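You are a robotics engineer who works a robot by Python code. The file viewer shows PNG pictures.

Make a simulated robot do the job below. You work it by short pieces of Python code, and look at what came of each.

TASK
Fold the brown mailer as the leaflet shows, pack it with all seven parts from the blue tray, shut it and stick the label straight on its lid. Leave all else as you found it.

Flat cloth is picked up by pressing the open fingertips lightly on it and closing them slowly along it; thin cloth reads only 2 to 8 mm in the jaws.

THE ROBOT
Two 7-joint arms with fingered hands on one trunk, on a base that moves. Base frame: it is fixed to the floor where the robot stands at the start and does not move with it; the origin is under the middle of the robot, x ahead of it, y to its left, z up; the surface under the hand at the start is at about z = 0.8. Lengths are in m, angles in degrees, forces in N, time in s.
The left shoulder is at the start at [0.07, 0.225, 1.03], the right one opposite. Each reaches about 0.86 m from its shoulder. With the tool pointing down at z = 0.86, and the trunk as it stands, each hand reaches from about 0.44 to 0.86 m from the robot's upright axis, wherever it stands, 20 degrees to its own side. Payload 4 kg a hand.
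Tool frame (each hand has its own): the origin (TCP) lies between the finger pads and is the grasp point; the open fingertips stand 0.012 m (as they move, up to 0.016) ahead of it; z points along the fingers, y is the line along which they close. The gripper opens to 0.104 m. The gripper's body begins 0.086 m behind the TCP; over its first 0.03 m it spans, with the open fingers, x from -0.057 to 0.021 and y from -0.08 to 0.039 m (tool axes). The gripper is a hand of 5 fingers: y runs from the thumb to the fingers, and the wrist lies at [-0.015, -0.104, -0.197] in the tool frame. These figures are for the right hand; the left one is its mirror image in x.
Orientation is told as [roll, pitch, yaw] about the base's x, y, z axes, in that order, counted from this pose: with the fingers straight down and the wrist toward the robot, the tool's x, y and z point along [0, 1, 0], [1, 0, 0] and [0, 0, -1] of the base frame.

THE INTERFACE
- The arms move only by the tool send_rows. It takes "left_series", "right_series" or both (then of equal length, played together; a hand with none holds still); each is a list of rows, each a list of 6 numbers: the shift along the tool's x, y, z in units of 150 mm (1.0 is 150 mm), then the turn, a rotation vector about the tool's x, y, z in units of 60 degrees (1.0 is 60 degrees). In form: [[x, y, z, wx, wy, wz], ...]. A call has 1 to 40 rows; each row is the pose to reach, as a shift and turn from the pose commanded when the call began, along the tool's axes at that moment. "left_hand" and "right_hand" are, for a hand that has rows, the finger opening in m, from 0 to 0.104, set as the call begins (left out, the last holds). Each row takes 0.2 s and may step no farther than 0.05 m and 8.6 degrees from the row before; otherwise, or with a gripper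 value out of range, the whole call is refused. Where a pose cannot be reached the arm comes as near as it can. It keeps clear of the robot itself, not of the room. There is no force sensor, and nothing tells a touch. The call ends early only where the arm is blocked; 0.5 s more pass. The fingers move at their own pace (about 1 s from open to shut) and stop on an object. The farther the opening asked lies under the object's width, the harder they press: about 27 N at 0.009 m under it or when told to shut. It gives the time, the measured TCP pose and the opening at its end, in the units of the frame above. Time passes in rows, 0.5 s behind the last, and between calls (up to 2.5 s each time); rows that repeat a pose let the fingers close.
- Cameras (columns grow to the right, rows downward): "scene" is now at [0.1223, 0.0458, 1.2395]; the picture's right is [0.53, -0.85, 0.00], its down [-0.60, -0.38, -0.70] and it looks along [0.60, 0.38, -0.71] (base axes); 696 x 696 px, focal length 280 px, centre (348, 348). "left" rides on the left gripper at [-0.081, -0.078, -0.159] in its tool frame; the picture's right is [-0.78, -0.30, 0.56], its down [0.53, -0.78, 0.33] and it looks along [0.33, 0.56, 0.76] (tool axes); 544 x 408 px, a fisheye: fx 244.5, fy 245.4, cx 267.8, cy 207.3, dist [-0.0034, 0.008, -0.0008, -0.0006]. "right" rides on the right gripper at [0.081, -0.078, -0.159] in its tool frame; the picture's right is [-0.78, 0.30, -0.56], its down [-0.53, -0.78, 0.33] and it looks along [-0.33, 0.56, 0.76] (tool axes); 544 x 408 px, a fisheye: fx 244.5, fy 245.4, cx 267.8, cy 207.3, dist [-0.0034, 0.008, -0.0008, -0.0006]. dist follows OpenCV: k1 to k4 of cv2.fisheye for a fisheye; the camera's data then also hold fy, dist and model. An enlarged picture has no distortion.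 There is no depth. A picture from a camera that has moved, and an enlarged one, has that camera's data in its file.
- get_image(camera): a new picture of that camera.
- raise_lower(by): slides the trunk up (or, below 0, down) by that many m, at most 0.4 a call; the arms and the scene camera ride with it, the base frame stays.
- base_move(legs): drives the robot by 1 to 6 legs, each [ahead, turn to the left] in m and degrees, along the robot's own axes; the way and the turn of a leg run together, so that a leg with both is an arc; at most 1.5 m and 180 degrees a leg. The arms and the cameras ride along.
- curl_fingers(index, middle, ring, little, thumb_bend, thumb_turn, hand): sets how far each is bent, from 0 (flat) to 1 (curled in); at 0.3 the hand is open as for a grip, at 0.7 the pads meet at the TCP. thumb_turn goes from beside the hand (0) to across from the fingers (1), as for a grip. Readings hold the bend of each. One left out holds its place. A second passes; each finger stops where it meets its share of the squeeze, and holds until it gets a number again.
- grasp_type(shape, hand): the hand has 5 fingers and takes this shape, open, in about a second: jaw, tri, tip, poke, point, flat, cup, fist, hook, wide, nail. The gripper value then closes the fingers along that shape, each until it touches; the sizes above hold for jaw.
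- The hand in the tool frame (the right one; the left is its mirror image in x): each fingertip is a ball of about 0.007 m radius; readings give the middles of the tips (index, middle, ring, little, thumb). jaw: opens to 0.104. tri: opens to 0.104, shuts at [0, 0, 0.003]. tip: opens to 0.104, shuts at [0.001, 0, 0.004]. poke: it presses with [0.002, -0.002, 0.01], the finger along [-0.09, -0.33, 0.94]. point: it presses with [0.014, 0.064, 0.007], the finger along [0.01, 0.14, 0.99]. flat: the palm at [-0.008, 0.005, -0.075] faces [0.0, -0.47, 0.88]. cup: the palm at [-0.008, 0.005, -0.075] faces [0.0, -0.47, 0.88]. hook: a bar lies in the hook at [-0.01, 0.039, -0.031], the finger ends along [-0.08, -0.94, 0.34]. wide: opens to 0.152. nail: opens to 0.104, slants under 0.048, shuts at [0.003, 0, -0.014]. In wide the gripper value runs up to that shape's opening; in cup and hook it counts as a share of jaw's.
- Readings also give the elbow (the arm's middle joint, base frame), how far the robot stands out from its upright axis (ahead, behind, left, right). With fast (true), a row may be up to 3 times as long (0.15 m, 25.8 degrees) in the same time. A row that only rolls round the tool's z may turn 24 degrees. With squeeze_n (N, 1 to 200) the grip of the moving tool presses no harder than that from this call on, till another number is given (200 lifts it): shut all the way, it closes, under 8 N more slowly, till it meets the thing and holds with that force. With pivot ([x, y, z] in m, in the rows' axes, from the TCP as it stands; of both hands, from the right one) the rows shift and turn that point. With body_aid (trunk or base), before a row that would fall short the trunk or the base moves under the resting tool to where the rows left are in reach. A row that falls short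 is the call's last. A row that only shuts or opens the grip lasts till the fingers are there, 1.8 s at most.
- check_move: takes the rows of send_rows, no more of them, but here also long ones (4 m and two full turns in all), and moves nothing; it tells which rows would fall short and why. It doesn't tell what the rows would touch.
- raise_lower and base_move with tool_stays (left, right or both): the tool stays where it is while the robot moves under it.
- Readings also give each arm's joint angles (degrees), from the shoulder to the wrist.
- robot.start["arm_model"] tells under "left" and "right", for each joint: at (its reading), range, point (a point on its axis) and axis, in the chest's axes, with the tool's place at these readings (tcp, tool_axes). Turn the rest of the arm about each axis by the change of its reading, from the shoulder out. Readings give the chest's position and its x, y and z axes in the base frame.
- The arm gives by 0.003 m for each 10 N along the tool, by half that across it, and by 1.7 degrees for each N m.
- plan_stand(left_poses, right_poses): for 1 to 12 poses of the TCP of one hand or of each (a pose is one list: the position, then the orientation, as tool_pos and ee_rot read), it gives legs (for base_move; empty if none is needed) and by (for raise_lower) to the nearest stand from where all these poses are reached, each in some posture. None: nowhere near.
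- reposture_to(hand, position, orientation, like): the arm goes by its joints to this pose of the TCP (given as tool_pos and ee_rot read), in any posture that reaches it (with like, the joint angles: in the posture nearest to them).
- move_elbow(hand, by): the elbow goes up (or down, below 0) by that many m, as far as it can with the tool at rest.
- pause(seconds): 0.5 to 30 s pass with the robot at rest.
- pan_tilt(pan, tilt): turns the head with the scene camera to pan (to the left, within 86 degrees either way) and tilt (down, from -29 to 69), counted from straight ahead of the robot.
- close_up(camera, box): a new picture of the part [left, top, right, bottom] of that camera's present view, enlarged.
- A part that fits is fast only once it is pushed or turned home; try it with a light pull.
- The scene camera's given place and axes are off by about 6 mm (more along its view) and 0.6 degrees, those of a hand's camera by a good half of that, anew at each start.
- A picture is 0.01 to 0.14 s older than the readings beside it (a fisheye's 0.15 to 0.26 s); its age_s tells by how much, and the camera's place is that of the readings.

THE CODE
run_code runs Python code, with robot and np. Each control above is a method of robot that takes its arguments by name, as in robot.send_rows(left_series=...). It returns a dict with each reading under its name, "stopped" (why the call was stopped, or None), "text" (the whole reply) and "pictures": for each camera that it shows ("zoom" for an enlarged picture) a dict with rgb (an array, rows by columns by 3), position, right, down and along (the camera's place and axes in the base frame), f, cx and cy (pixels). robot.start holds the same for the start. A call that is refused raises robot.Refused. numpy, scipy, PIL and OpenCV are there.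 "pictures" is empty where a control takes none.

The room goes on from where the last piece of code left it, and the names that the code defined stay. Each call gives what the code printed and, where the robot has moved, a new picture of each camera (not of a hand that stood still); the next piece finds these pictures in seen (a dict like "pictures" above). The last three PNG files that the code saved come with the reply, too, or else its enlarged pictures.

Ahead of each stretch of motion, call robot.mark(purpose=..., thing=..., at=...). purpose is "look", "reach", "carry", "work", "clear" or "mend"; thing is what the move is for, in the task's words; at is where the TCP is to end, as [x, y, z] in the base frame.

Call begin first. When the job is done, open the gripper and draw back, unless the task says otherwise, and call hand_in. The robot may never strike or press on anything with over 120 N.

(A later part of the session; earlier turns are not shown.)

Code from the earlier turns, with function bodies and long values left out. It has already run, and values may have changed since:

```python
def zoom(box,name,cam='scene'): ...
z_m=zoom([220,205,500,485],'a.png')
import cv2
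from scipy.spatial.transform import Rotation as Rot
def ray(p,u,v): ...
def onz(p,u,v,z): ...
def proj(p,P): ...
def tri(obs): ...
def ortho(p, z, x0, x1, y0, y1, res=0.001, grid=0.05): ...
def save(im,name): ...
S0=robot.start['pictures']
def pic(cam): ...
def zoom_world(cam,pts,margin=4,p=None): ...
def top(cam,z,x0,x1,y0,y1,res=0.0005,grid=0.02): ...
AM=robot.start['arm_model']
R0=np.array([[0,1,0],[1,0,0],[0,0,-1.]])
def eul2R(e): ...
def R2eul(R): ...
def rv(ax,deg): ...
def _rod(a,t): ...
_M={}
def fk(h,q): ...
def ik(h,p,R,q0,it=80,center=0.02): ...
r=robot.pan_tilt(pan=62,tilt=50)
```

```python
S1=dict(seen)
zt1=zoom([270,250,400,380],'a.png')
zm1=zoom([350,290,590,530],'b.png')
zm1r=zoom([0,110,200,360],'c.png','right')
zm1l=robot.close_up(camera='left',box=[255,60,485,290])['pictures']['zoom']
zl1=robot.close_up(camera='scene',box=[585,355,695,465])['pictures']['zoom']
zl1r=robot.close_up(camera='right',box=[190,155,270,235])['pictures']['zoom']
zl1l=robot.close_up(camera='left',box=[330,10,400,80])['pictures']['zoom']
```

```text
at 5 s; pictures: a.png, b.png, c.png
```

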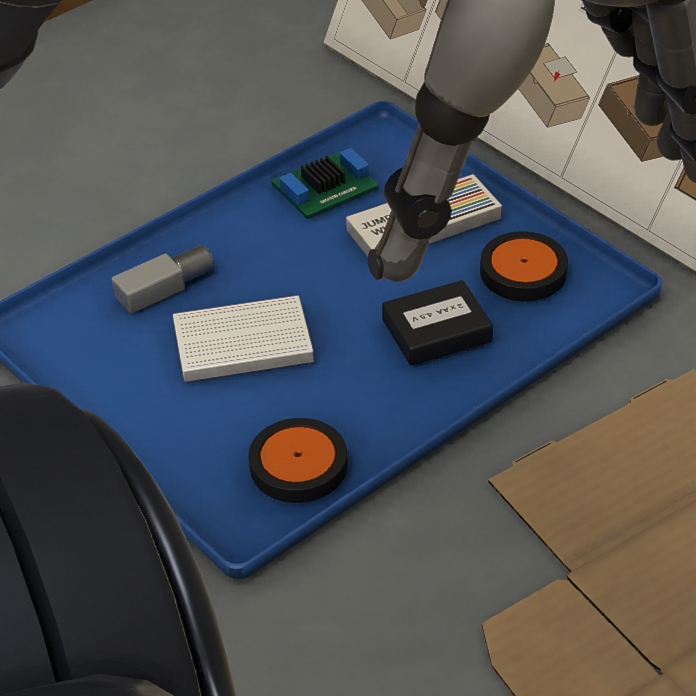

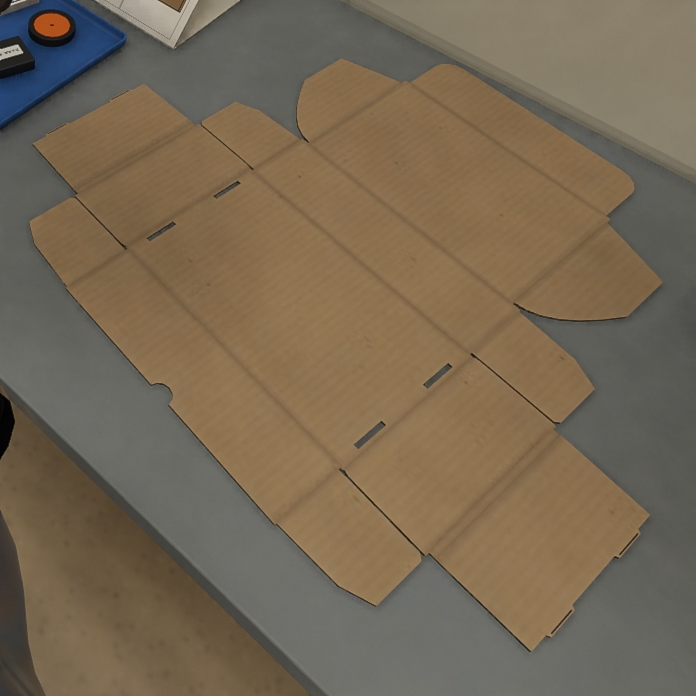

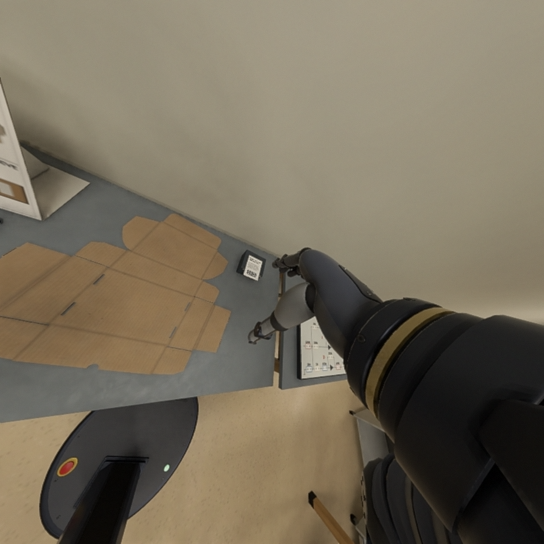

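```python
robot.mark(purpose='reach',thing='brown mailer',at=[0.633,0.353,1.243])
r=robot.base_move(legs=[[0,75],[0.231,0],[0,-68]])
print(r['stopped'])
r=robot.pan_tilt(pan=0,tilt=58)
print(r['text'])
```

```text
None
time_s: 14.4
left_tool_pos: [0.3205, 0.6666, 1.1476]
left_ee_rot: [0.0, 0.0, 7.8]
left_finger_gap: 0.1039
left_shape: jaw
left_bend: [0.3, 0.3, 0.3, 0.3, 0.3, 0.97]
left_fingertips: [[-0.0061, 0.0572, 0.0027], [0.0109, 0.0593, 0.0044], [0.0281, 0.0598, 0.0002], [0.0425, 0.057, -0.0194], [-0.0001, -0.058, 0.0024]]
left_joint angles: [-13.1, 61.1, 59.1, 139.4, 81.9, -107.0, 24.4]
left_elbow: [0.0348, 0.7494, 1.1067]
right_tool_pos: [0.6284, 0.3625, 1.2427]
right_ee_rot: [0.0, 0.0, 7.9]
right_finger_gap: 0.1037
right_shape: jaw
right_bend: [0.3, 0.3, 0.3, 0.3, 0.3, 0.97]
right_fingertips: [[0.006, 0.0583, 0.0034], [-0.0108, 0.0583, 0.0043], [-0.0283, 0.059, -0.0002], [-0.043, 0.0573, -0.0191], [0.0, -0.0588, 0.0018]]
right_joint angles: [92.4, -0.4, -56.9, 76.8, 46.3, -108.2, 59.3]
right_elbow: [0.4791, 0.0746, 1.2731]
trunk travel left (down, up): [-0.744, 0.196]
robot x, y, heading: [0.0599, 0.2278, 7.7]
stands out: [0.662, 0.27, 0.595, 0.308]
chest position: [0.0558, 0.2253, 1.2489]
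chest axes: [[0.9908, 0.1356, -0.0001], [-0.1356, 0.9908, -0.0002], [0.0001, 0.0002, 1.0]]
head pan, tilt: [0.0, 58.1]
at 14 s; pictures: scene, right, left
```

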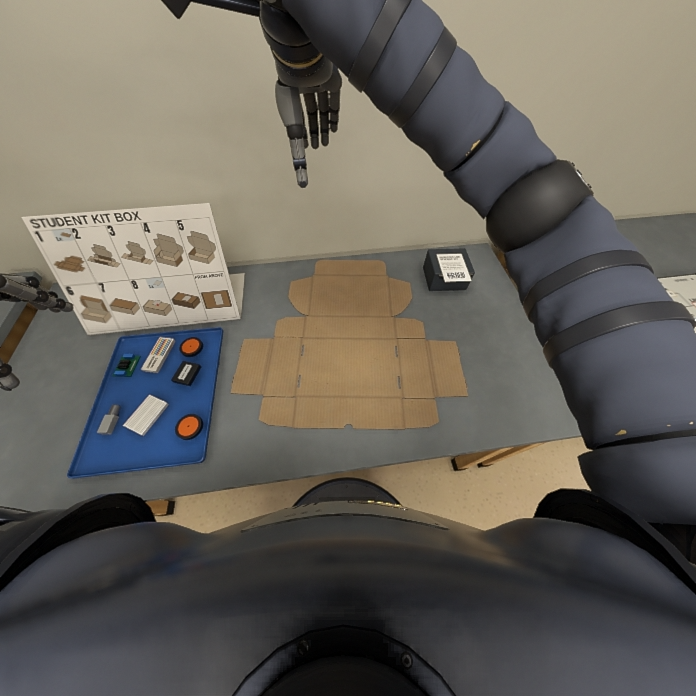

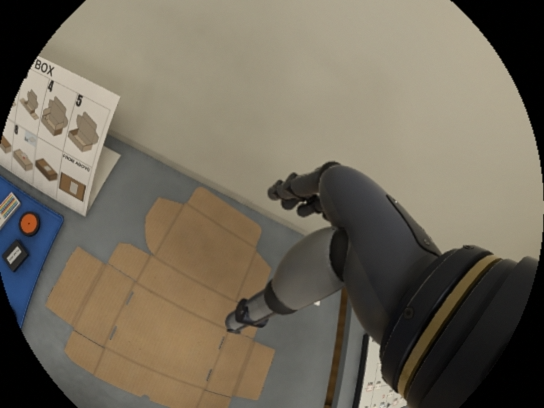

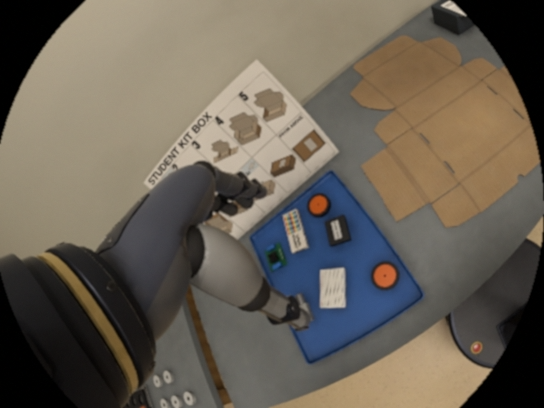

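```python
S2=dict(seen); st2=r
zm2=robot.close_up(camera='scene',box=[225,225,475,475])['pictures']['zoom']
zm2r=robot.close_up(camera='right',box=[40,170,280,408])['pictures']['zoom']
zm2l=robot.close_up(camera='left',box=[344,30,544,230])['pictures']['zoom']
zt2=robot.close_up(camera='scene',box=[60,310,230,480])['pictures']['zoom']
zt2l=robot.close_up(camera='left',box=[240,170,430,360])['pictures']['zoom']
zl2=robot.close_up(camera='scene',box=[410,230,490,310])['pictures']['zoom']
# work frame
class Frame:
    def __init__(s,o,deg): s.o=np.array(o,float); s.deg=deg; s.R=rv([0,0,1],deg)
    def w(s,p): return s.o+np.array(p,float)@s.R.T
    def l(s,p): return (np.array(p,float)-s.o)@s.R
def orthoF(p,F,z,u0,u1,v0,v1,res=0.001,grid=0.05,raw=False):
    q=dict(p);q['position']=F.l(p['position'])
    for k in('right','down','along'): q[k]=np.array(p[k])@F.R
    return ortho(q,z,u0,u1,v0,v1,res,None if raw else grid)
B=Frame([0.521,0.276,0.806],7.0)
im=orthoF(zm2,B,0,-0.2,0.44,-0.33,0.33,0.0006,0.02); save(im,'a.png')
```

```text
at 14 s; pictures: a.png
```

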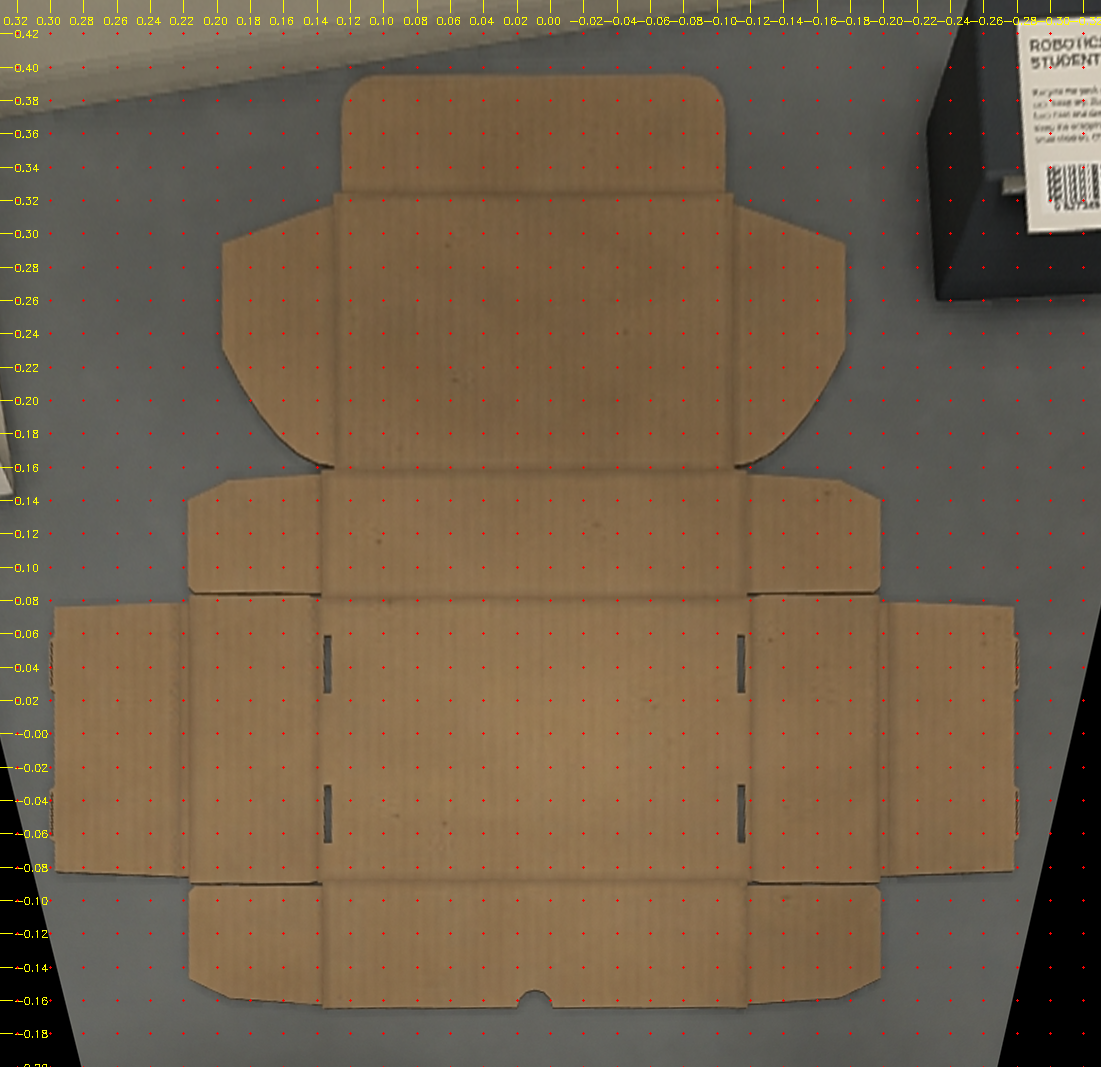

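```python
from scipy.optimize import least_squares
feats=[(0.042,0.134),(-0.048,0.134),(0.042,-0.114),(-0.048,-0.114),(-0.158,0.009),(0.076,0.297),(-0.083,0.297),(0.076,-0.278),(-0.083,-0.278),(-0.152,0.21),(-0.152,-0.19),(0.145,0.21),(0.145,-0.19),(0.294,0.197),(0.294,-0.177),(0.39,0.118),(0.39,-0.098),(0.16,0.14),(0.16,-0.12)]
def chroma(im):
    f=im.astype(np.float32)+8; c=(f[...,0]-f[...,2])/(f[...,0]+f[...,2]); return cv2.GaussianBlur(np.clip(c,-0.05,0.3),(0,0),2.0)
views=[('scene',z_m),('scene',zm1),('scene',zm2),('right',S0['right']),('right',S1['right']),('right',zm2r),('left',S0['left']),('left',zm1l),('left',zm2l)]
obs=[];res=0.0005
for j,(u,v) in enumerate(feats):
    T=chroma(orthoF(zm2,B,0,u-0.022,u+0.022,v-0.022,v+0.022,res,raw=True))[:88,:88]
    line=''
    for i,(cam,p) in enumerate(views):
        uv=proj(p,[B.w([u+a,v+b,0]) for a in(-.03,.03) for b in(-.03,.03)]);H,W=p['rgb'].shape[:2]
        if uv.min()<0 or uv[:,0].max()>W or uv[:,1].max()>H: line+='      --      ';continue
        I=chroma(orthoF(p,B,0,u-0.042,u+0.042,v-0.042,v+0.042,res,raw=True))
        m=cv2.matchTemplate(I,T,cv2.TM_CCOEFF_NORMED);_,mx,_,(c,rr)=cv2.minMaxLoc(m)
        du=0.02-rr*res;dv=0.02-c*res
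        if mx>(0.8 if j<4 else 0.95):
            px=proj(p,B.w([u+du,v+dv,0]))[0];obs.append((i,j,px));line+=' %5.1f,%5.1f  '%(du*1e3,dv*1e3)
        else: line+='    (%.2f)    '%mx
    print(j,line)
def corr(p,x):
    q=dict(p);A=np.array([p['right'],p['down'],p['along']],float).T
    U,_,Vt=np.linalg.svd(A);A=U@Vt
    q['position']=np.array(p['position'])+A@x[:3];A=A@Rot.from_rotvec(x[3:6]).as_matrix()
    q['right'],q['down'],q['along']=A.T;return q
ci={'scene':0,'right':1,'left':2};nf=len(feats)
def resid(x):
    C=x[:18].reshape(3,6);X=x[18:18+3*nf].reshape(nf,3);N=x[18+3*nf:].reshape(9,6);out=[]
    ps=[corr(p,C[ci[c]]+N[i]) for i,(c,p) in enumerate(views)]
    for i,j,px in obs:
        o,d=ray(ps[i],*px);w=X[j]-o;out+=list((w-d*(w@d))/0.0008)
    out+=list((C/np.array([[.004,.004,.006,.007,.007,.007],[.002,.002,.003,.004,.004,.004],[.002,.002,.003,.004,.004,.004]])).ravel())
    out+=list((N/np.array([.0007,.0007,.0007,.001,.001,.001])).ravel())
    out+=list((X[:,2]-X[:4,2].mean())/np.r_[[0.0002]*4,[0.003]*(nf-4)])
    return np.array(out)
x0=np.r_[np.zeros(18),np.array([B.w([u,v,0]) for u,v in feats]).ravel(),np.zeros(54)]
sol=least_squares(resid,x0,loss='soft_l1',x_scale=0.001,max_nfev=30)
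CAL={c:sol.x[6*k:6*k+6] for c,k in ci.items()};X=sol.x[18:18+3*nf].reshape(nf,3)
np.set_printoptions(precision=4,suppress=True,linewidth=160)
print(CAL);print(np.c_[X,B.l(X)]);print(np.sqrt(np.mean(resid(sol.x)[:3*len(obs)]**2)))
```

```text
0   -7.5, -4.0    -7.0,  2.5     0.0,  0.0        --         1.5, -7.5     5.0, -3.0    -0.5, -6.0     0.5, -8.0      (0.79)    
1   -6.0, -4.0    -7.0,  2.5     0.0,  0.0        --         1.5, -7.0     2.5, -2.5    -1.0, -5.0     0.0, -7.5     3.0, -3.0  
2   -7.0, -2.0    -7.0,  2.0     0.0,  0.0     1.0, -7.0     0.5, -9.0     3.5, -6.0    -2.5, -7.0    -0.5,-11.5     2.5, -8.5  
3   -6.5, -2.0    -7.0,  2.0     0.0,  0.0     0.0, -6.5     0.5, -8.5     2.0, -6.0    -2.5, -6.5     0.0,-11.0     2.0, -8.5  
4   -5.5, -3.5    -7.0,  2.0     0.0,  0.0        --        -0.5, -6.5     1.0, -4.5    -2.5, -5.0    -1.0, -8.0     1.5, -5.5  
5   -6.0, -4.0    -6.5,  3.5     0.0,  0.0        --            --         4.5, -1.0      (0.82)          --         7.5, -2.0  
6       --            --            --            --            --         3.0, -1.0      (0.74)       1.0, -6.0     4.0, -1.0  
7       --            --         0.0,  0.0     1.0, -9.5     0.5,-11.0     3.5,-10.5     1.5,-13.5     2.0,-16.0        --      
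8   -6.0, -1.0        --            --        -0.5, -8.5    -1.0,-10.0     1.0,-10.0    -2.5,-11.0    -1.0,-14.5        --      
9       --            --         0.0,  0.0        --            --         1.5, -1.5    -1.5, -4.5     0.0, -6.0     2.5, -1.5  
10   -5.5, -1.5    -7.5,  1.5     0.0,  0.0    -1.0, -7.0    -1.5, -9.0     0.0, -8.0    -3.0, -8.5    -1.5,-12.5        --      
11   -6.5, -3.5    -6.5,  3.0     0.0,  0.0        --         3.0, -6.5     5.0, -2.5     2.0, -5.5     3.0, -8.0     8.5, -4.0  
12   -6.5, -1.5    -6.5,  2.0     0.0,  0.0     2.0, -8.5     1.5,-10.0      (0.81)       2.5,-12.0     3.5,-14.5     8.5,-15.0  
13   -7.0, -3.0    -6.0,  3.0     0.0,  0.0     5.0, -4.5     4.0, -7.0     6.5, -3.0     5.5, -6.5        --        12.5, -5.0  
14   -7.0, -1.5        --         0.0,  0.0     4.5, -9.0     3.5,-10.5     6.5, -7.0     7.0,-13.0     6.5,-15.0    13.5,-16.0  
15   -7.5, -2.5    -6.0,  3.0     0.0,  0.0     6.5, -5.5     5.5, -8.5     8.0, -4.5      (0.92)       6.5,-10.5      (0.92)    
16   -7.0, -1.5    -6.0,  2.5     0.0,  0.0     6.0, -8.0     4.5,-10.0     8.0, -8.0      (0.94)       7.5,-14.0      (0.95)    
17   -7.0, -3.0    -6.5,  2.5     0.0,  0.0     3.5, -6.5     2.5,-10.0     5.0, -4.5      (0.92)       3.0, -8.5      (0.86)    
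18   -6.5, -4.0    -6.5,  1.0     0.0,  0.0     2.5, -6.5     2.0, -7.5      (0.68)        (0.93)       3.5,-13.0      (0.92)    
{'scene': array([ 0.0024,  0.0001, -0.0092, -0.0015,  0.0039,  0.0044]), 'right': array([ 0.0004,  0.001 ,  0.0009, -0.0015, -0.0024,  0.0023]), 'left': array([ 0.0004,  0.0007,  0.0007, -0.0067, -0.0017,  0.0047])}
[[ 0.5493  0.4119  0.7992  0.0446  0.1314 -0.0068]
 [ 0.4581  0.4014  0.7993 -0.0472  0.1321 -0.0067]
 [ 0.5784  0.1604  0.7992  0.0428 -0.1217 -0.0068]
 [ 0.4875  0.1498  0.7993 -0.0487 -0.1212 -0.0067]
 [ 0.3614  0.2613  0.7999 -0.1602  0.0049 -0.0061]
 [ 0.5643  0.5812  0.8003  0.0802  0.2977 -0.0057]
 [ 0.4033  0.5623  0.8001 -0.0819  0.2985 -0.0059]
 [ 0.6325 -0.002   0.8005  0.0768 -0.2896 -0.0055]
 [ 0.4715 -0.021   0.8002 -0.0853 -0.2888 -0.0058]
 [ 0.3435  0.466   0.8001 -0.153   0.2102 -0.0059]
 [ 0.3909  0.0601  0.8005 -0.1554 -0.1985 -0.0055]
 [ 0.6444  0.5011  0.8003  0.1499  0.2084 -0.0057]
 [ 0.6917  0.0955  0.8006  0.1475 -0.1999 -0.0054]
 [ 0.7966  0.5056  0.8005  0.3016  0.1943 -0.0055]
 [ 0.8418  0.1266  0.8     0.3002 -0.1874 -0.006 ]
 [ 0.9037  0.437   0.8     0.3995  0.1131 -0.006 ]
 [ 0.9289  0.218   0.8005  0.3978 -0.1073 -0.0055]
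 [ 0.6682  0.4316  0.7996  0.1651  0.1365 -0.0064]
 [ 0.6987  0.1682  0.8003  0.1633 -0.1286 -0.0057]]
0.39768838534022577
at 14 s; pictures: none, as the robot has not moved
```

```python
def C(p,cam): return corr(p,CAL[cam])
c=X[:4].mean(0);B=Frame([c[0],c[1],0.7995],6.63);print(B.o)
save(orthoF(C(zm2,'scene'),B,0.0005,-0.2,0.42,-0.32,0.32,0.00055,0.02),'a.png')
zz=zoom_world('scene',[B.w([u,v,0]) for u in(-0.18,0.11) for v in(-0.31,-0.09)])
save(orthoF(C(zz,'scene'),B,0.0005,-0.18,0.11,-0.31,-0.09,0.00025,0.01),'b.png')
```

```text
[0.5183 0.2809 0.7995]
at 14 s; pictures: a.png, b.png
```

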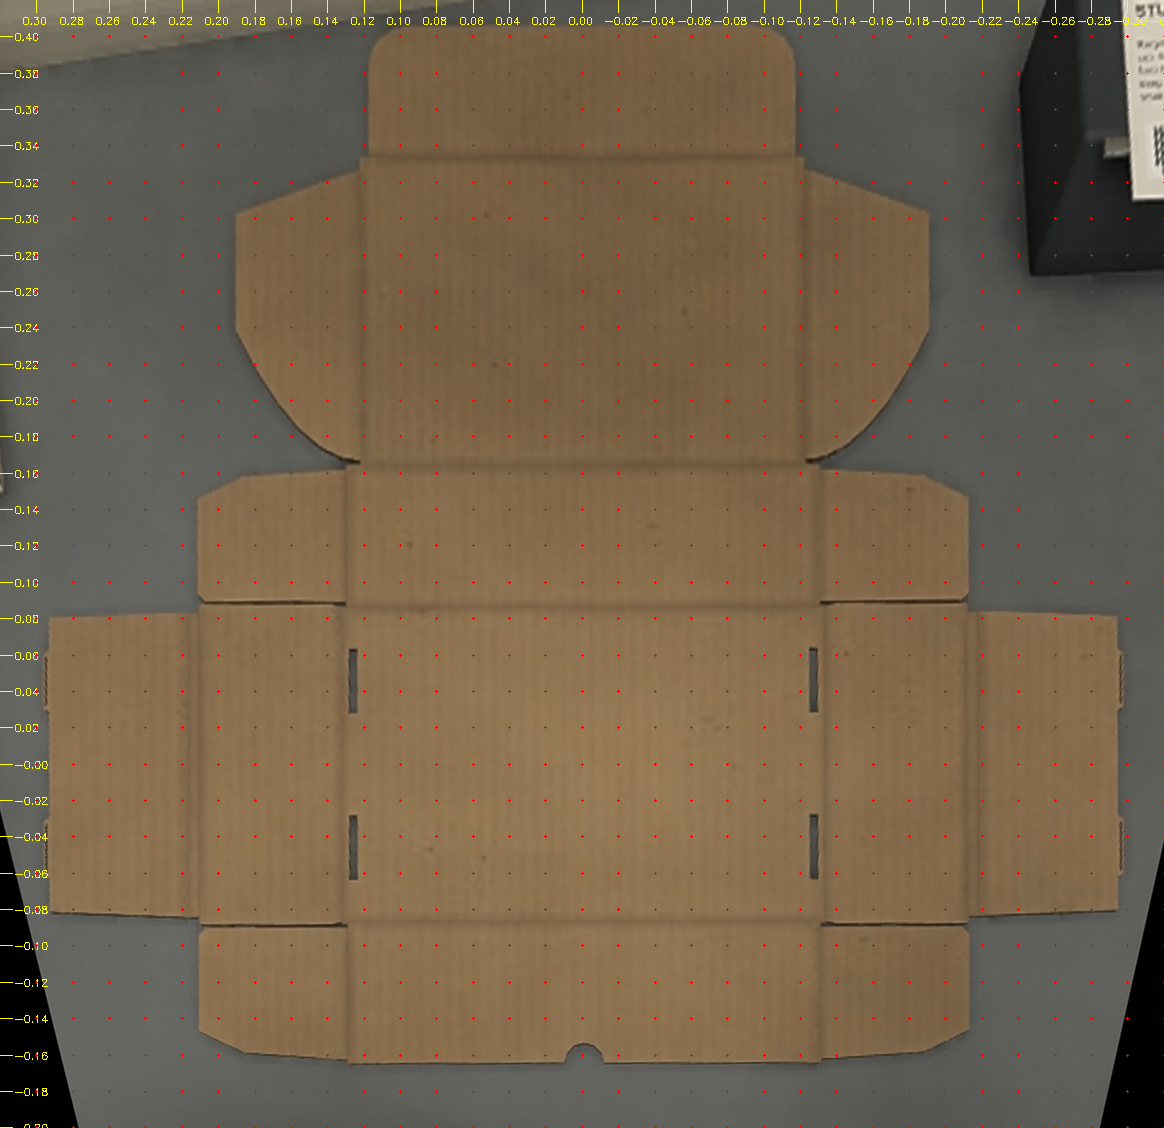

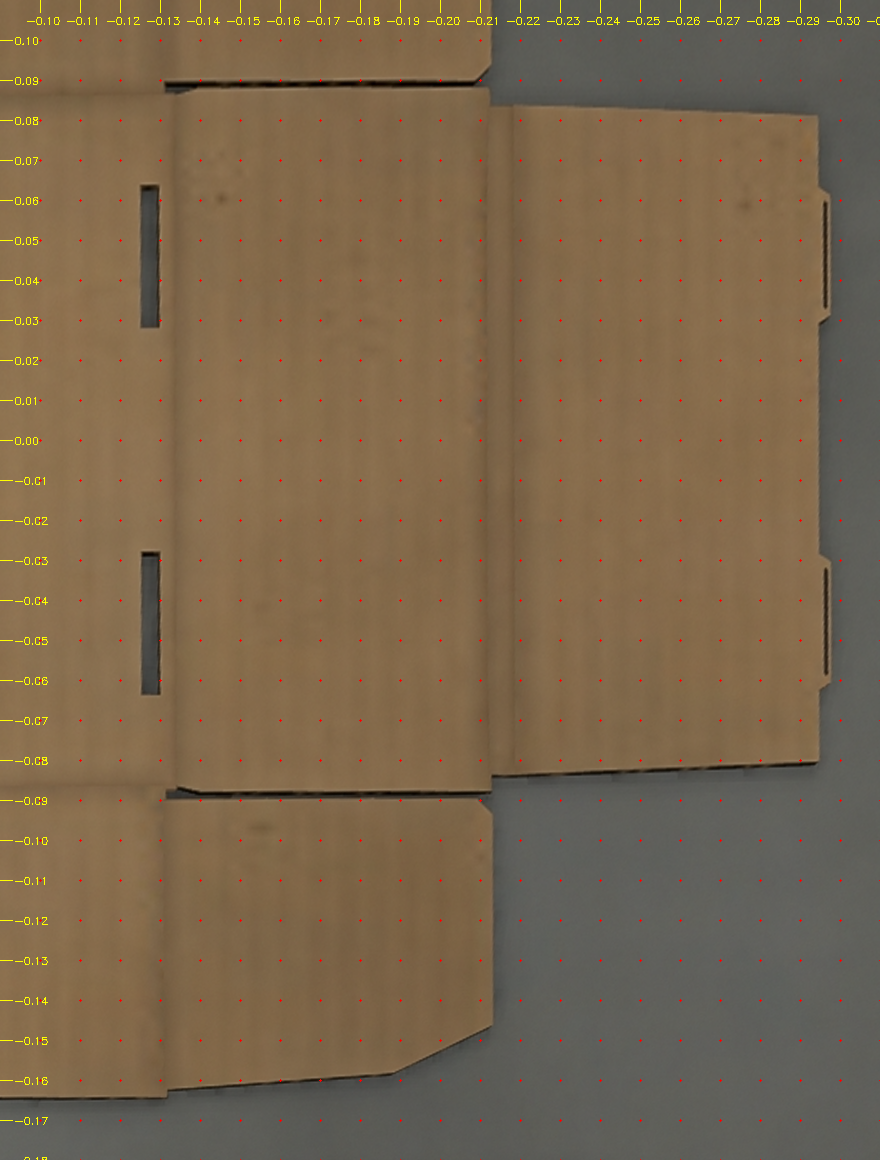

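```python
from scipy.spatial.transform import Slerp
ST=st2
CMD={h:[np.array(ST[h+'_tool_pos']),eul2R(ST[h+'_ee_rot'])] for h in('left','right')}
def meas(h,r=None):
    r=r or ST; return np.array(r[h+'_tool_pos']),eul2R(r[h+'_ee_rot'])
def tips(h,r=None):
    r=r or ST; p,R=meas(h,r); return p+np.array(r[h+'_fingertips'])@R.T
def ang(Ra,Rb): return np.degrees(np.linalg.norm(Rot.from_matrix(Ra.T@Rb).as_rotvec()))
def RB(e): return B.R@eul2R(e)          # orientation given in the mailer's frame
def PB(p,e): return (B.w(p),RB(e))
def dense(start,wps,blend=0.0,n=40):
    P=[start[0]];Rs=[start[1]]
    for p,R in wps:
        p0,Rq=P[-1].copy(),Rs[-1].copy();rvv=Rot.from_matrix(Rq.T@R).as_rotvec()
        m=max(2,int(max(np.linalg.norm(p-p0)/0.002,np.degrees(np.linalg.norm(rvv))/0.5)))
        for t in np.linspace(0,1,m+1)[1:]:
            P.append(p0+t*(p-p0));Rs.append(Rq@Rot.from_rotvec(t*rvv).as_matrix())
    P=np.array(P)
    if blend>0:
        k=int(blend/0.002);Q=P.copy()
        for i in range(len(P)):
            w=min(k,i,len(P)-1-i);Q[i]=P[i-w:i+w+1].mean(0)
        P=Q
    return P,Rs
def timed(start,wps,step,astep,blend):
    P,Rs=dense(start,wps,blend)
    rr=Rot.from_matrix(np.array(Rs));da=np.degrees((rr[:-1].inv()*rr[1:]).magnitude())
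    s=np.r_[0,np.cumsum(np.maximum(np.linalg.norm(np.diff(P,axis=0),axis=1)/step,da/astep)+1e-9)]
    return P,rr,s
def sample(T,n,ease=True):
    P,rr,s=T;w=np.ones(n)
    if ease and n>=5: w[0]=w[-1]=0.5;w[-2]=0.85
    t=np.clip(np.cumsum(w)/w.sum()*s[-1],0,s[-1])
    Pp=np.stack([np.interp(t,s,P[:,k]) for k in range(3)],1);Rr=Slerp(s,rr)(t).as_matrix()
    return list(zip(Pp,Rr))
def torows(start,poses):
    p0,Rq=start
    return [[float(x) for x in np.r_[Rq.T@(p-p0)/0.15,Rot.from_matrix(Rq.T@R).as_rotvec()/np.radians(60)]] for p,R in poses]
def plan(left=None,right=None,step=0.035,astep=7.5,blend=0.0,hold=0,start=None):
    start=start or CMD
    W={h:w for h,w in(('left',left),('right',right)) if w}
    T={h:timed(start[h],w,step,astep,blend) for h,w in W.items()}
    n=int(np.ceil(max(t[2][-1] for t in T.values())-1e-6));n=max(n,1)
    if n>=4:n+=2
    out={h:sample(t,n) for h,t in T.items()}
    for h in out: out[h]+= [out[h][-1]]*hold
    return out
def check(left=None,right=None,**k):
    pl=plan(left,right,**k);n=len(next(iter(pl.values())));idx=np.unique(np.linspace(0,n-1,min(n,40)).astype(int))
    r=robot.check_move(**{h+'_series':torows(CMD[h],[p[i] for i in idx]) for h,p in pl.items()});print(n,'rows;',r['text']);return r
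def play(pl,lh=None,rh=None,free=(),quiet=False,**kw):
    global ST
    n=len(next(iter(pl.values())))
    for a in range(0,n,40):
        args={h+'_series':torows(CMD[h],p[a:a+40]) for h,p in pl.items()}
        if lh is not None and a==0: args['left_hand']=lh
        if rh is not None and a==0: args['right_hand']=rh
        r=robot.send_rows(**args,**kw);ST=r
        for h,p in pl.items(): CMD[h]=list(p[a:a+40][-1])
        if r['stopped']:
            print('STOPPED',r['stopped']);print(r['text'])
            for h in pl: CMD[h]=list(meas(h))
            raise RuntimeError('stopped')
    for h in pl:
        p,R=meas(h);d=p-CMD[h][0]
        if not quiet: print(h,'at',B.l(p),'err mm',np.round(d@B.R*1e3,1),'deg %.1f'%ang(R,CMD[h][1]),'gap',r[h+'_finger_gap'],'q',np.round(r[h+'_joint angles']).astype(int),'chest %.3f'%r['chest position'][2])
        if h in free and np.linalg.norm(d)<0.003:
            CMD[h][0]=CMD[h][0]+0.3*d
            CMD[h][1]=CMD[h][1]@Rot.from_rotvec(0.3*Rot.from_matrix(CMD[h][1].T@R).as_rotvec()).as_matrix()
    return r
def go(left=None,right=None,lh=None,rh=None,step=0.035,astep=7.5,blend=0.0,hold=0,free=(),quiet=False,**kw):
    return play(plan(left,right,step,astep,blend,hold),lh,rh,free,quiet,**kw)
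def mark(purpose,thing,p): robot.mark(purpose=purpose,thing=thing,at=[round(float(x),4) for x in p])
print(B.l(CMD['left'][0]),B.l(CMD['right'][0]))
Lp=PB([0.03,0.065,0.05],[0,0,-75]);Rp=PB([-0.15,-0.04,0.05],[0,0,0])
check(left=[PB([-0.02,0.16,0.16],[0,0,-50]),Lp],right=[Rp],blend=0.05)
```

```text
[-0.1519  0.406   0.3481] [0.1188 0.0684 0.4432]
16 rows; every row is in reach
left fingertips at the last pose, as now bent (base frame): [[0.556, 0.293, 0.846], [0.572, 0.298, 0.845], [0.588, 0.303, 0.849], [0.601, 0.312, 0.868], [0.519, 0.404, 0.847]]
right fingertips at the last pose, as now bent (base frame): [[0.43, 0.236, 0.847], [0.433, 0.22, 0.846], [0.435, 0.203, 0.85], [0.435, 0.188, 0.869], [0.315, 0.217, 0.848]]
at 14 s; pictures: scene
```

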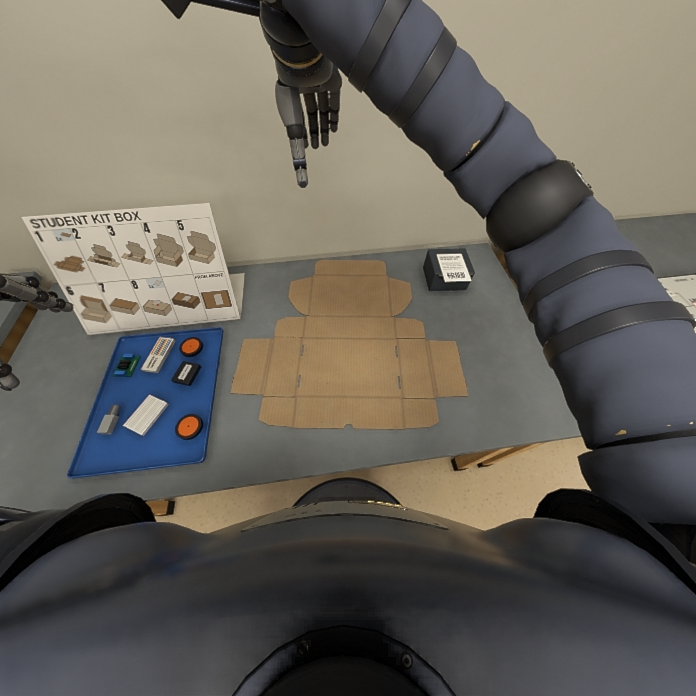

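```python
Lp=PB([0.035,0.065,0.035],[0,0,-80]);Rp=PB([-0.155,-0.04,0.03],[0,0,0])
mark('reach','brown mailer: floor and front wall',Rp[0])
ST=robot.grasp_type(shape='nail',hand='right');print(ST['right_fingertips'],ST['right_bend'])
r=go(left=[PB([-0.02,0.16,0.16],[0,0,-50]),Lp],right=[Rp],blend=0.05,lh=0.08,rh=0.04,free=('left','right'))
print(r['text'])
```

```text
[[0.0014, 0.0585, 0.0029], [-0.0086, -0.0024, -0.0435], [-0.0244, -0.0079, -0.0501], [-0.0371, -0.0092, -0.0557], [0.0, -0.0588, 0.0018]] [0.31, 0.9, 0.92, 0.92, 0.3, 0.97]
left at [0.0338 0.065  0.0354] err mm [-1.2 -0.   0.4] deg 0.2 gap 0.0797 q [ 37  27 -49  89  68 -68 -43] chest 1.247
right at [-0.1557 -0.0393  0.0293] err mm [-0.7  0.7 -0.7] deg 0.2 gap 0.0417 q [  58   23 -115  130   10 -101  116] chest 1.247
time_s: 19.6
left_tool_pos: [0.5444, 0.3493, 0.8349]
left_ee_rot: [0.2, -0.1, -73.4]
left_finger_gap: 0.0797
left_shape: jaw
left_bend: [0.39, 0.4, 0.39, 0.39, 0.4, 0.99]
left_fingertips: [[-0.0062, 0.0468, 0.0042], [0.0109, 0.0468, 0.0038], [0.0273, 0.0477, -0.0004], [0.0432, 0.0481, -0.0156], [0.0001, -0.0487, 0.003]]
left_joint angles: [36.6, 26.8, -49.2, 89.1, 67.9, -67.5, -42.7]
left_elbow: [0.2675, 0.6149, 1.0155]
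right_tool_pos: [0.3682, 0.2239, 0.8288]
right_ee_rot: [0.2, 0.0, 6.7]
right_finger_gap: 0.0417
right_shape: nail
right_bend: [0.64, 0.93, 0.95, 0.96, 0.42, 1.0]
right_fingertips: [[0.0012, 0.027, -0.0137], [-0.0088, -0.0024, -0.0475], [-0.0245, -0.0069, -0.0552], [-0.0371, -0.0084, -0.0614], [0.003, -0.0283, -0.0148]]
right_joint angles: [57.6, 23.2, -115.1, 129.7, 9.8, -100.7, 116.0]
right_elbow: [0.4273, -0.0667, 1.0757]
left joints allow a turn about the tool's z of: [140.0, -130.0]
right joints allow a turn about the tool's z of: [20.0, -100.0]
trunk travel left (down, up): [-0.744, 0.196]
robot x, y, heading: [0.0599, 0.2278, 7.7]
stands out: [0.566, 0.27, 0.441, 0.41]
chest position: [0.056, 0.2242, 1.2473]
chest axes: [[0.9908, 0.1356, 0.0002], [-0.1356, 0.9908, 0.0003], [-0.0002, -0.0003, 1.0]]
head pan, tilt: [0.0, 58.1]
at 20 s; pictures: scene, right, left
```

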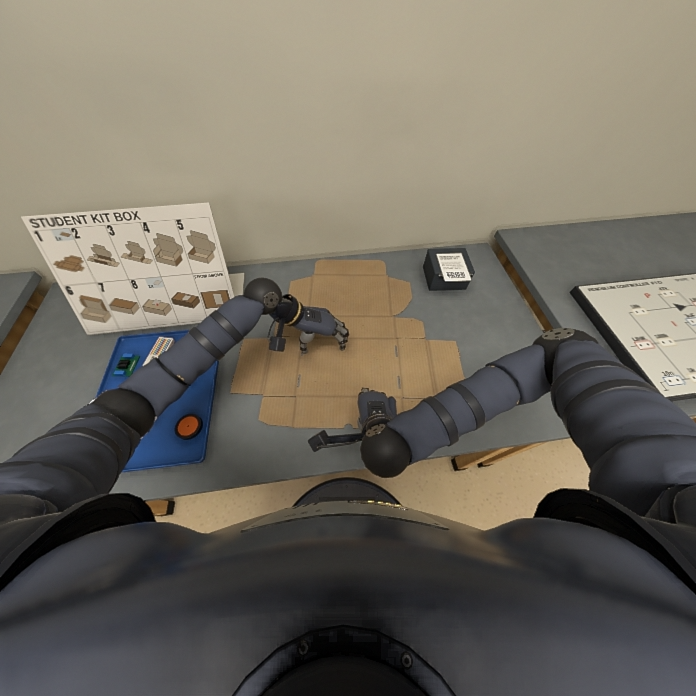

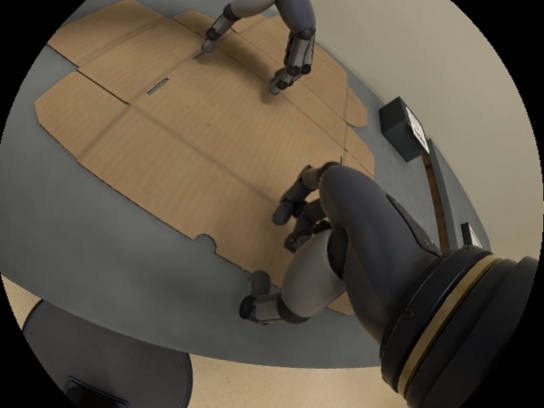

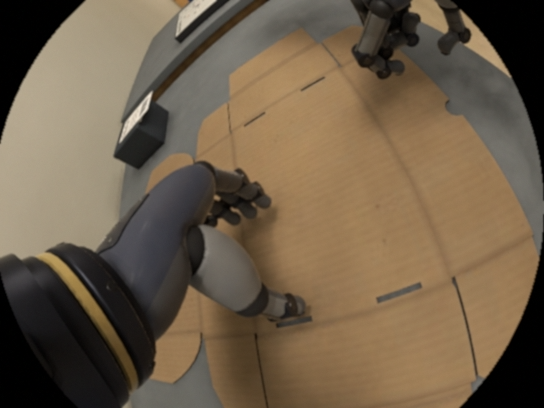

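```python
T=tips('right');print(B.l(T))
def vcam(p,target,f,size=696,up=[0,0,1]):
    """re-aim a picture at a target, upright"""
    o=np.array(p['position']);a=np.array(target)-o;a/=np.linalg.norm(a)
    rr=np.cross(a,up);rr/=np.linalg.norm(rr);d=np.cross(a,rr)
    q=dict(position=o,right=rr,down=d,along=a,f=f,cx=size/2,cy=size/2)
    U,V=np.meshgrid(np.arange(size),np.arange(size))
    D=a+((U.ravel()-size/2)/f)[:,None]*rr+((V.ravel()-size/2)/f)[:,None]*d
    uv=proj(p,o+D).reshape(size,size,2).astype(np.float32)
    q['rgb']=cv2.remap(p['rgb'],uv[...,0],uv[...,1],cv2.INTER_CUBIC);return q
def look(cam,target,half,name=None,marks=None,up=[0,0,1],gain=1.0,lines=None):
    p=C(pic(cam),cam);target=np.array(target)
    o=np.array(p['position']);a=target-o;dist=np.linalg.norm(a);a/=dist
    rr=np.cross(a,up);rr/=np.linalg.norm(rr);d=np.cross(a,rr)
    z=C(zoom_world(cam,[target+half*(i*rr+j*d) for i in(-.85,.85) for j in(-.85,.85)],margin=1,p=p),cam)
    q=vcam(z,target,348*dist/half,up=up)
    im=np.clip(255*(q['rgb']/255.)**(1/gain),0,255).astype(np.uint8).copy()
    if marks is not None:
        for u,v in proj(q,marks): cv2.drawMarker(im,(int(u),int(v)),(0,255,0),cv2.MARKER_CROSS,9,1)
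    for L in (lines or []):
        uv=proj(q,L).astype(np.int32);cv2.polylines(im,[uv],False,(0,255,255),1)
    if name: save(im,name)
    return q
qa=look('left',T[4],0.025,'a.png',marks=T,gain=1.5)
qb=look('left',T[0],0.025,'b.png',marks=T,gain=1.5)
qc=look('right',(T[4]+T[0])/2,0.05,'c.png',marks=T,gain=1.5)
```

```text
[[-0.1287 -0.0381  0.043 ]
 [-0.1581 -0.0482  0.0768]
 [-0.1625 -0.064   0.0844]
 [-0.164  -0.0766  0.0906]
 [-0.184  -0.0363  0.0441]]
at 20 s; pictures: a.png, b.png, c.png
```

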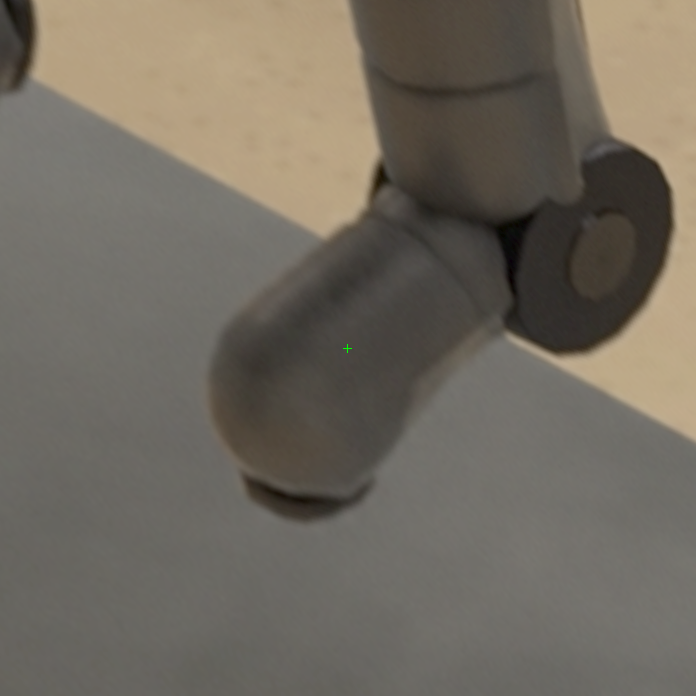

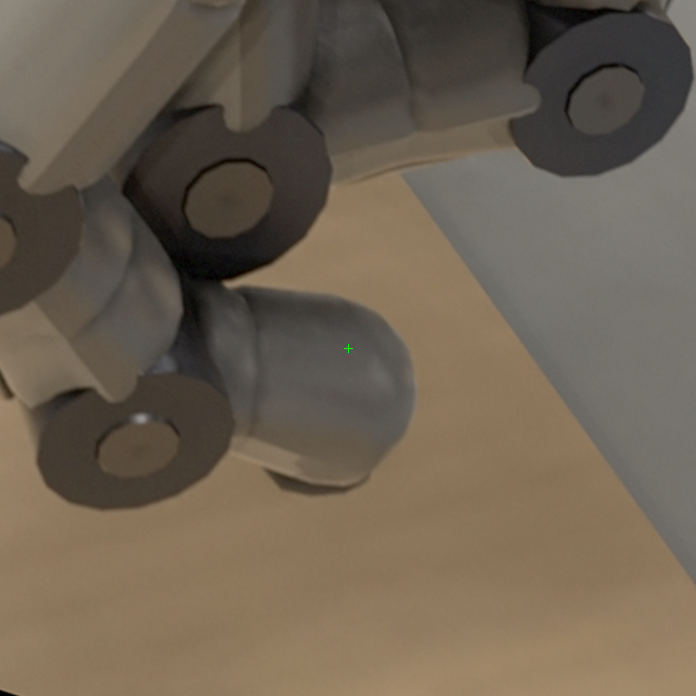

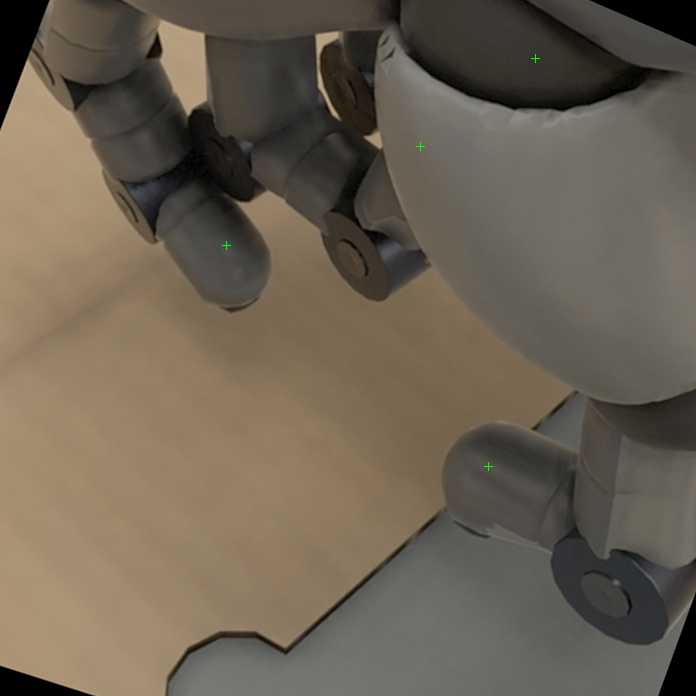

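```python
def TP(tip_local,off,e):
    """pose that puts the tool-frame point off at tip_local (mailer frame)"""
    R=RB(e) if np.ndim(e)==1 else e
    return (B.w(tip_local)-R@np.array(off),R)
TH=np.array([0.003,-0.0283,-0.0148])
def ft(h): print(h,'tips',ST[h+'_fingertips'][0],ST[h+'_fingertips'][1],ST[h+'_fingertips'][4],'| local',B.l(tips(h))[[0,4]].round(4).tolist())
Rp=TP([-0.179,-0.037,0.008],TH,[0,-12,0]);Lp=PB([0.035,0.065,0.009],[0,0,-80])
mark('reach','brown mailer: floor and front wall',Rp[0])
r=go(left=[Lp],right=[Rp],step=0.008,astep=3)
ft('left');ft('right')
T=tips('right')
qa=look('left',T[4],0.025,'a.png',marks=T,gain=1.5)
qc=look('right',T[4],0.03,'c.png',marks=T,gain=1.5)
```

```text
left at [0.0348 0.0648 0.015 ] err mm [-0.2 -0.2  6. ] deg 0.7 gap 0.0789 q [ 35  26 -49  86  68 -65 -46] chest 1.248
right at [-0.1488 -0.0408  0.0004] err mm [-0.6 -0.8  1. ] deg 0.3 gap 0.0417 q [  53   20 -123  123   -7 -105  120] chest 1.248
left tips [-0.0062, 0.0468, 0.0042] [0.0106, 0.0454, 0.0027] [0.0001, -0.0487, 0.003] | local [[0.037, 0.0177, 0.0113], [0.0263, 0.1128, 0.0115]]
right tips [0.0012, 0.027, -0.0137] [-0.0088, -0.0024, -0.0475] [0.003, -0.0283, -0.0148] | local [[-0.1253, -0.0395, 0.0195], [-0.1796, -0.0377, 0.0089]]
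at 21 s; pictures: scene, right, left, a.png, c.png
```

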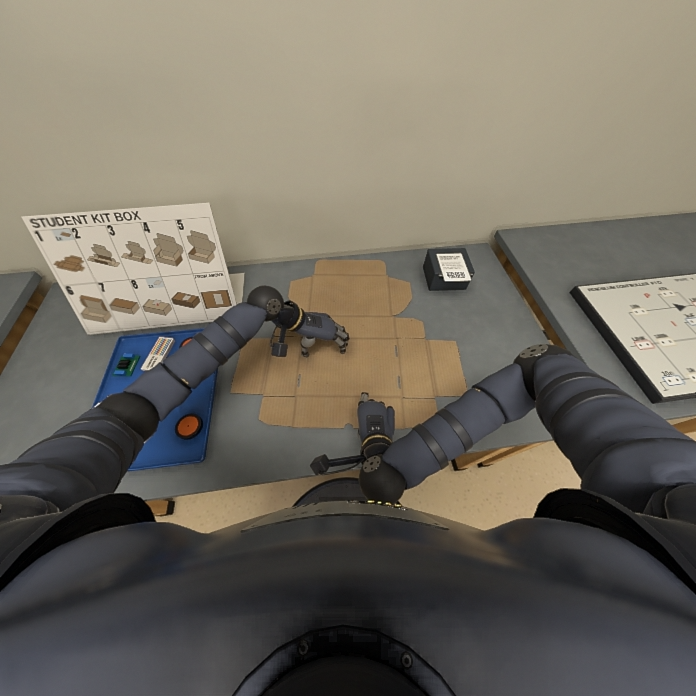

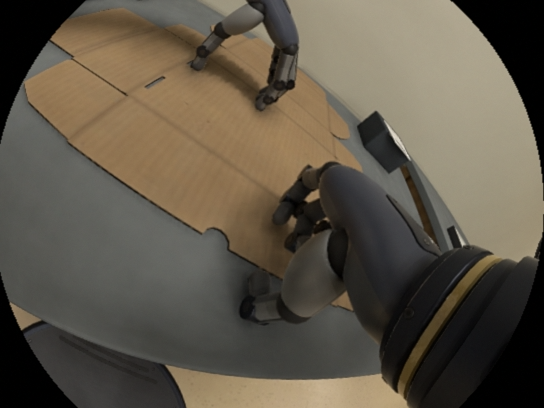

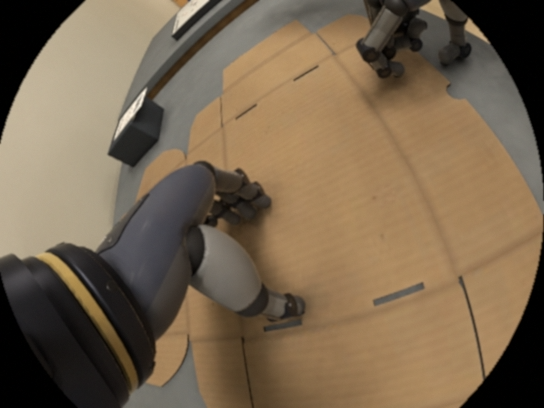

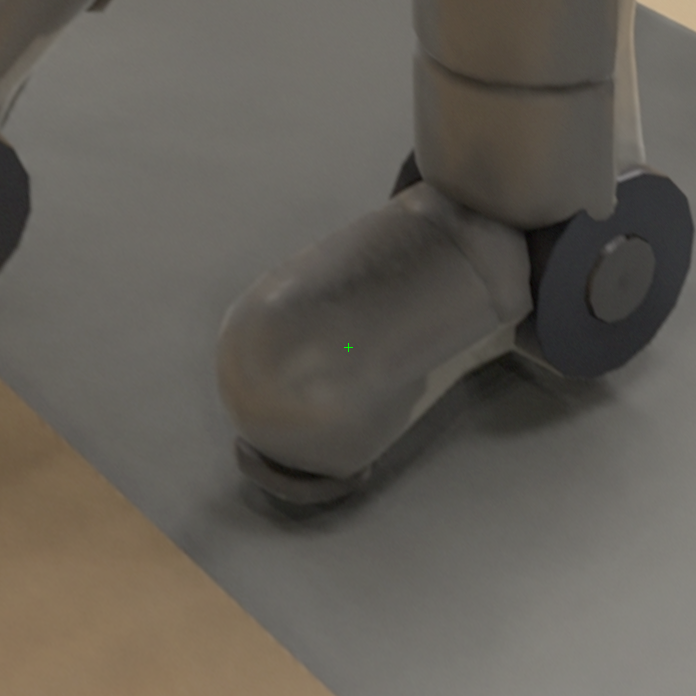

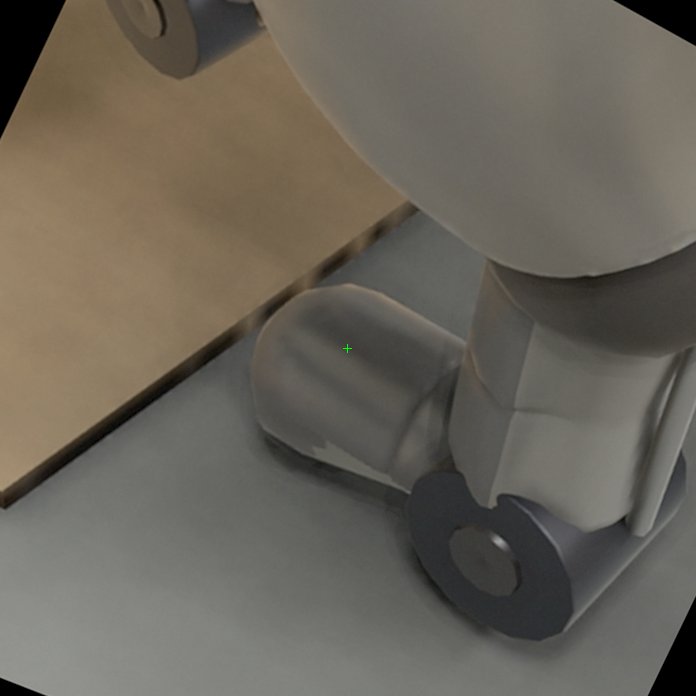

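```python
for q,pts in((qa,[(250,478),(275,495),(310,503),(200,563),(100,470)]),(qc,[(100,432),(200,360),(100,446)])):
    for u,v in pts: print((u,v),B.l(onz(q,u,v,B.o[2])))
print(B.l(qa['position']),B.l(qc['position']))
# joint disc centre and ball centre
print(B.l(tri([(qa,622,278),(qc,484,560)])[0]),B.l(tri([(qa,308,378),(qc,330,365)])[0]))
```

```text
(250, 478) [-0.1715 -0.0387  0.    ]
(275, 495) [-0.1719 -0.0361  0.    ]
(310, 503) [-0.1734 -0.0338  0.    ]
(200, 563) [-0.1634 -0.0331  0.    ]
(100, 470) [-0.1632 -0.0458  0.    ]
(100, 432) [-0.1656 -0.0205  0.    ]
(200, 360) [-0.1656 -0.0324  0.    ]
(100, 446) [-0.1668 -0.0195  0.    ]
[-0.0585  0.1289  0.1698] [-0.2588  0.0408  0.1378]
[-0.2016 -0.0319  0.0077] [-0.1773 -0.0383  0.0058]
at 21 s; pictures: none, as the robot has not moved
```

```python
p,R=CMD['right'];NL=R.T@(B.w([-0.1715,-0.037,-0.0018])-p);print(NL)
wp=[TP([-0.168,-0.037,-0.0025],NL,[0,-6,0]),TP([-0.1615,-0.037,-0.0025],NL,[0,-6,0])]
mark('work','brown mailer: front wall',wp[-1][0])
r=go(left=[PB([0.035,0.065,0.011],[0,0,-80])],right=wp,step=0.003,astep=3)
ft('right')
qa=look('left',B.w([-0.165,-0.037,0.003]),0.025,'a.png',gain=1.5)
r=go(right=[TP([-0.1605,-0.037,0.011],NL,[0,-6,0])],step=0.004)
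ft('right')
qb=look('left',B.w([-0.165,-0.037,0.013]),0.035,'b.png',gain=1.5)
qc=look('right',B.w([-0.165,-0.03,0.01]),0.035,'c.png',gain=1.5)
```

```text
[ 0.003  -0.023  -0.0037]
left at [0.0352 0.065  0.0154] err mm [0.2 0.  4.4] deg 0.7 gap 0.0787 q [ 35  26 -49  86  68 -65 -46] chest 1.248
right at [-0.1398 -0.0409 -0.0031] err mm [-1.6 -0.9  0.6] deg 0.2 gap 0.0417 q [  55   22 -120  123    1  -99  118] chest 1.248
right tips [0.0012, 0.027, -0.0137] [-0.0088, -0.0024, -0.0475] [0.0007, -0.0288, -0.0143] | local [[-0.1144, -0.0396, 0.0133], [-0.17, -0.0402, 0.0082]]
right at [-0.1373 -0.0396  0.0111] err mm [-0.   0.4  1.3] deg 0.2 gap 0.041 q [  56   22 -118  125    2 -100  117] chest 1.248
right tips [0.0012, 0.027, -0.0137] [-0.0088, -0.0024, -0.0475] [0.0007, -0.026, -0.0146] | local [[-0.1119, -0.0383, 0.0275], [-0.1647, -0.0388, 0.0229]]
at 25 s; pictures: scene, right, a.png, b.png, c.png
```

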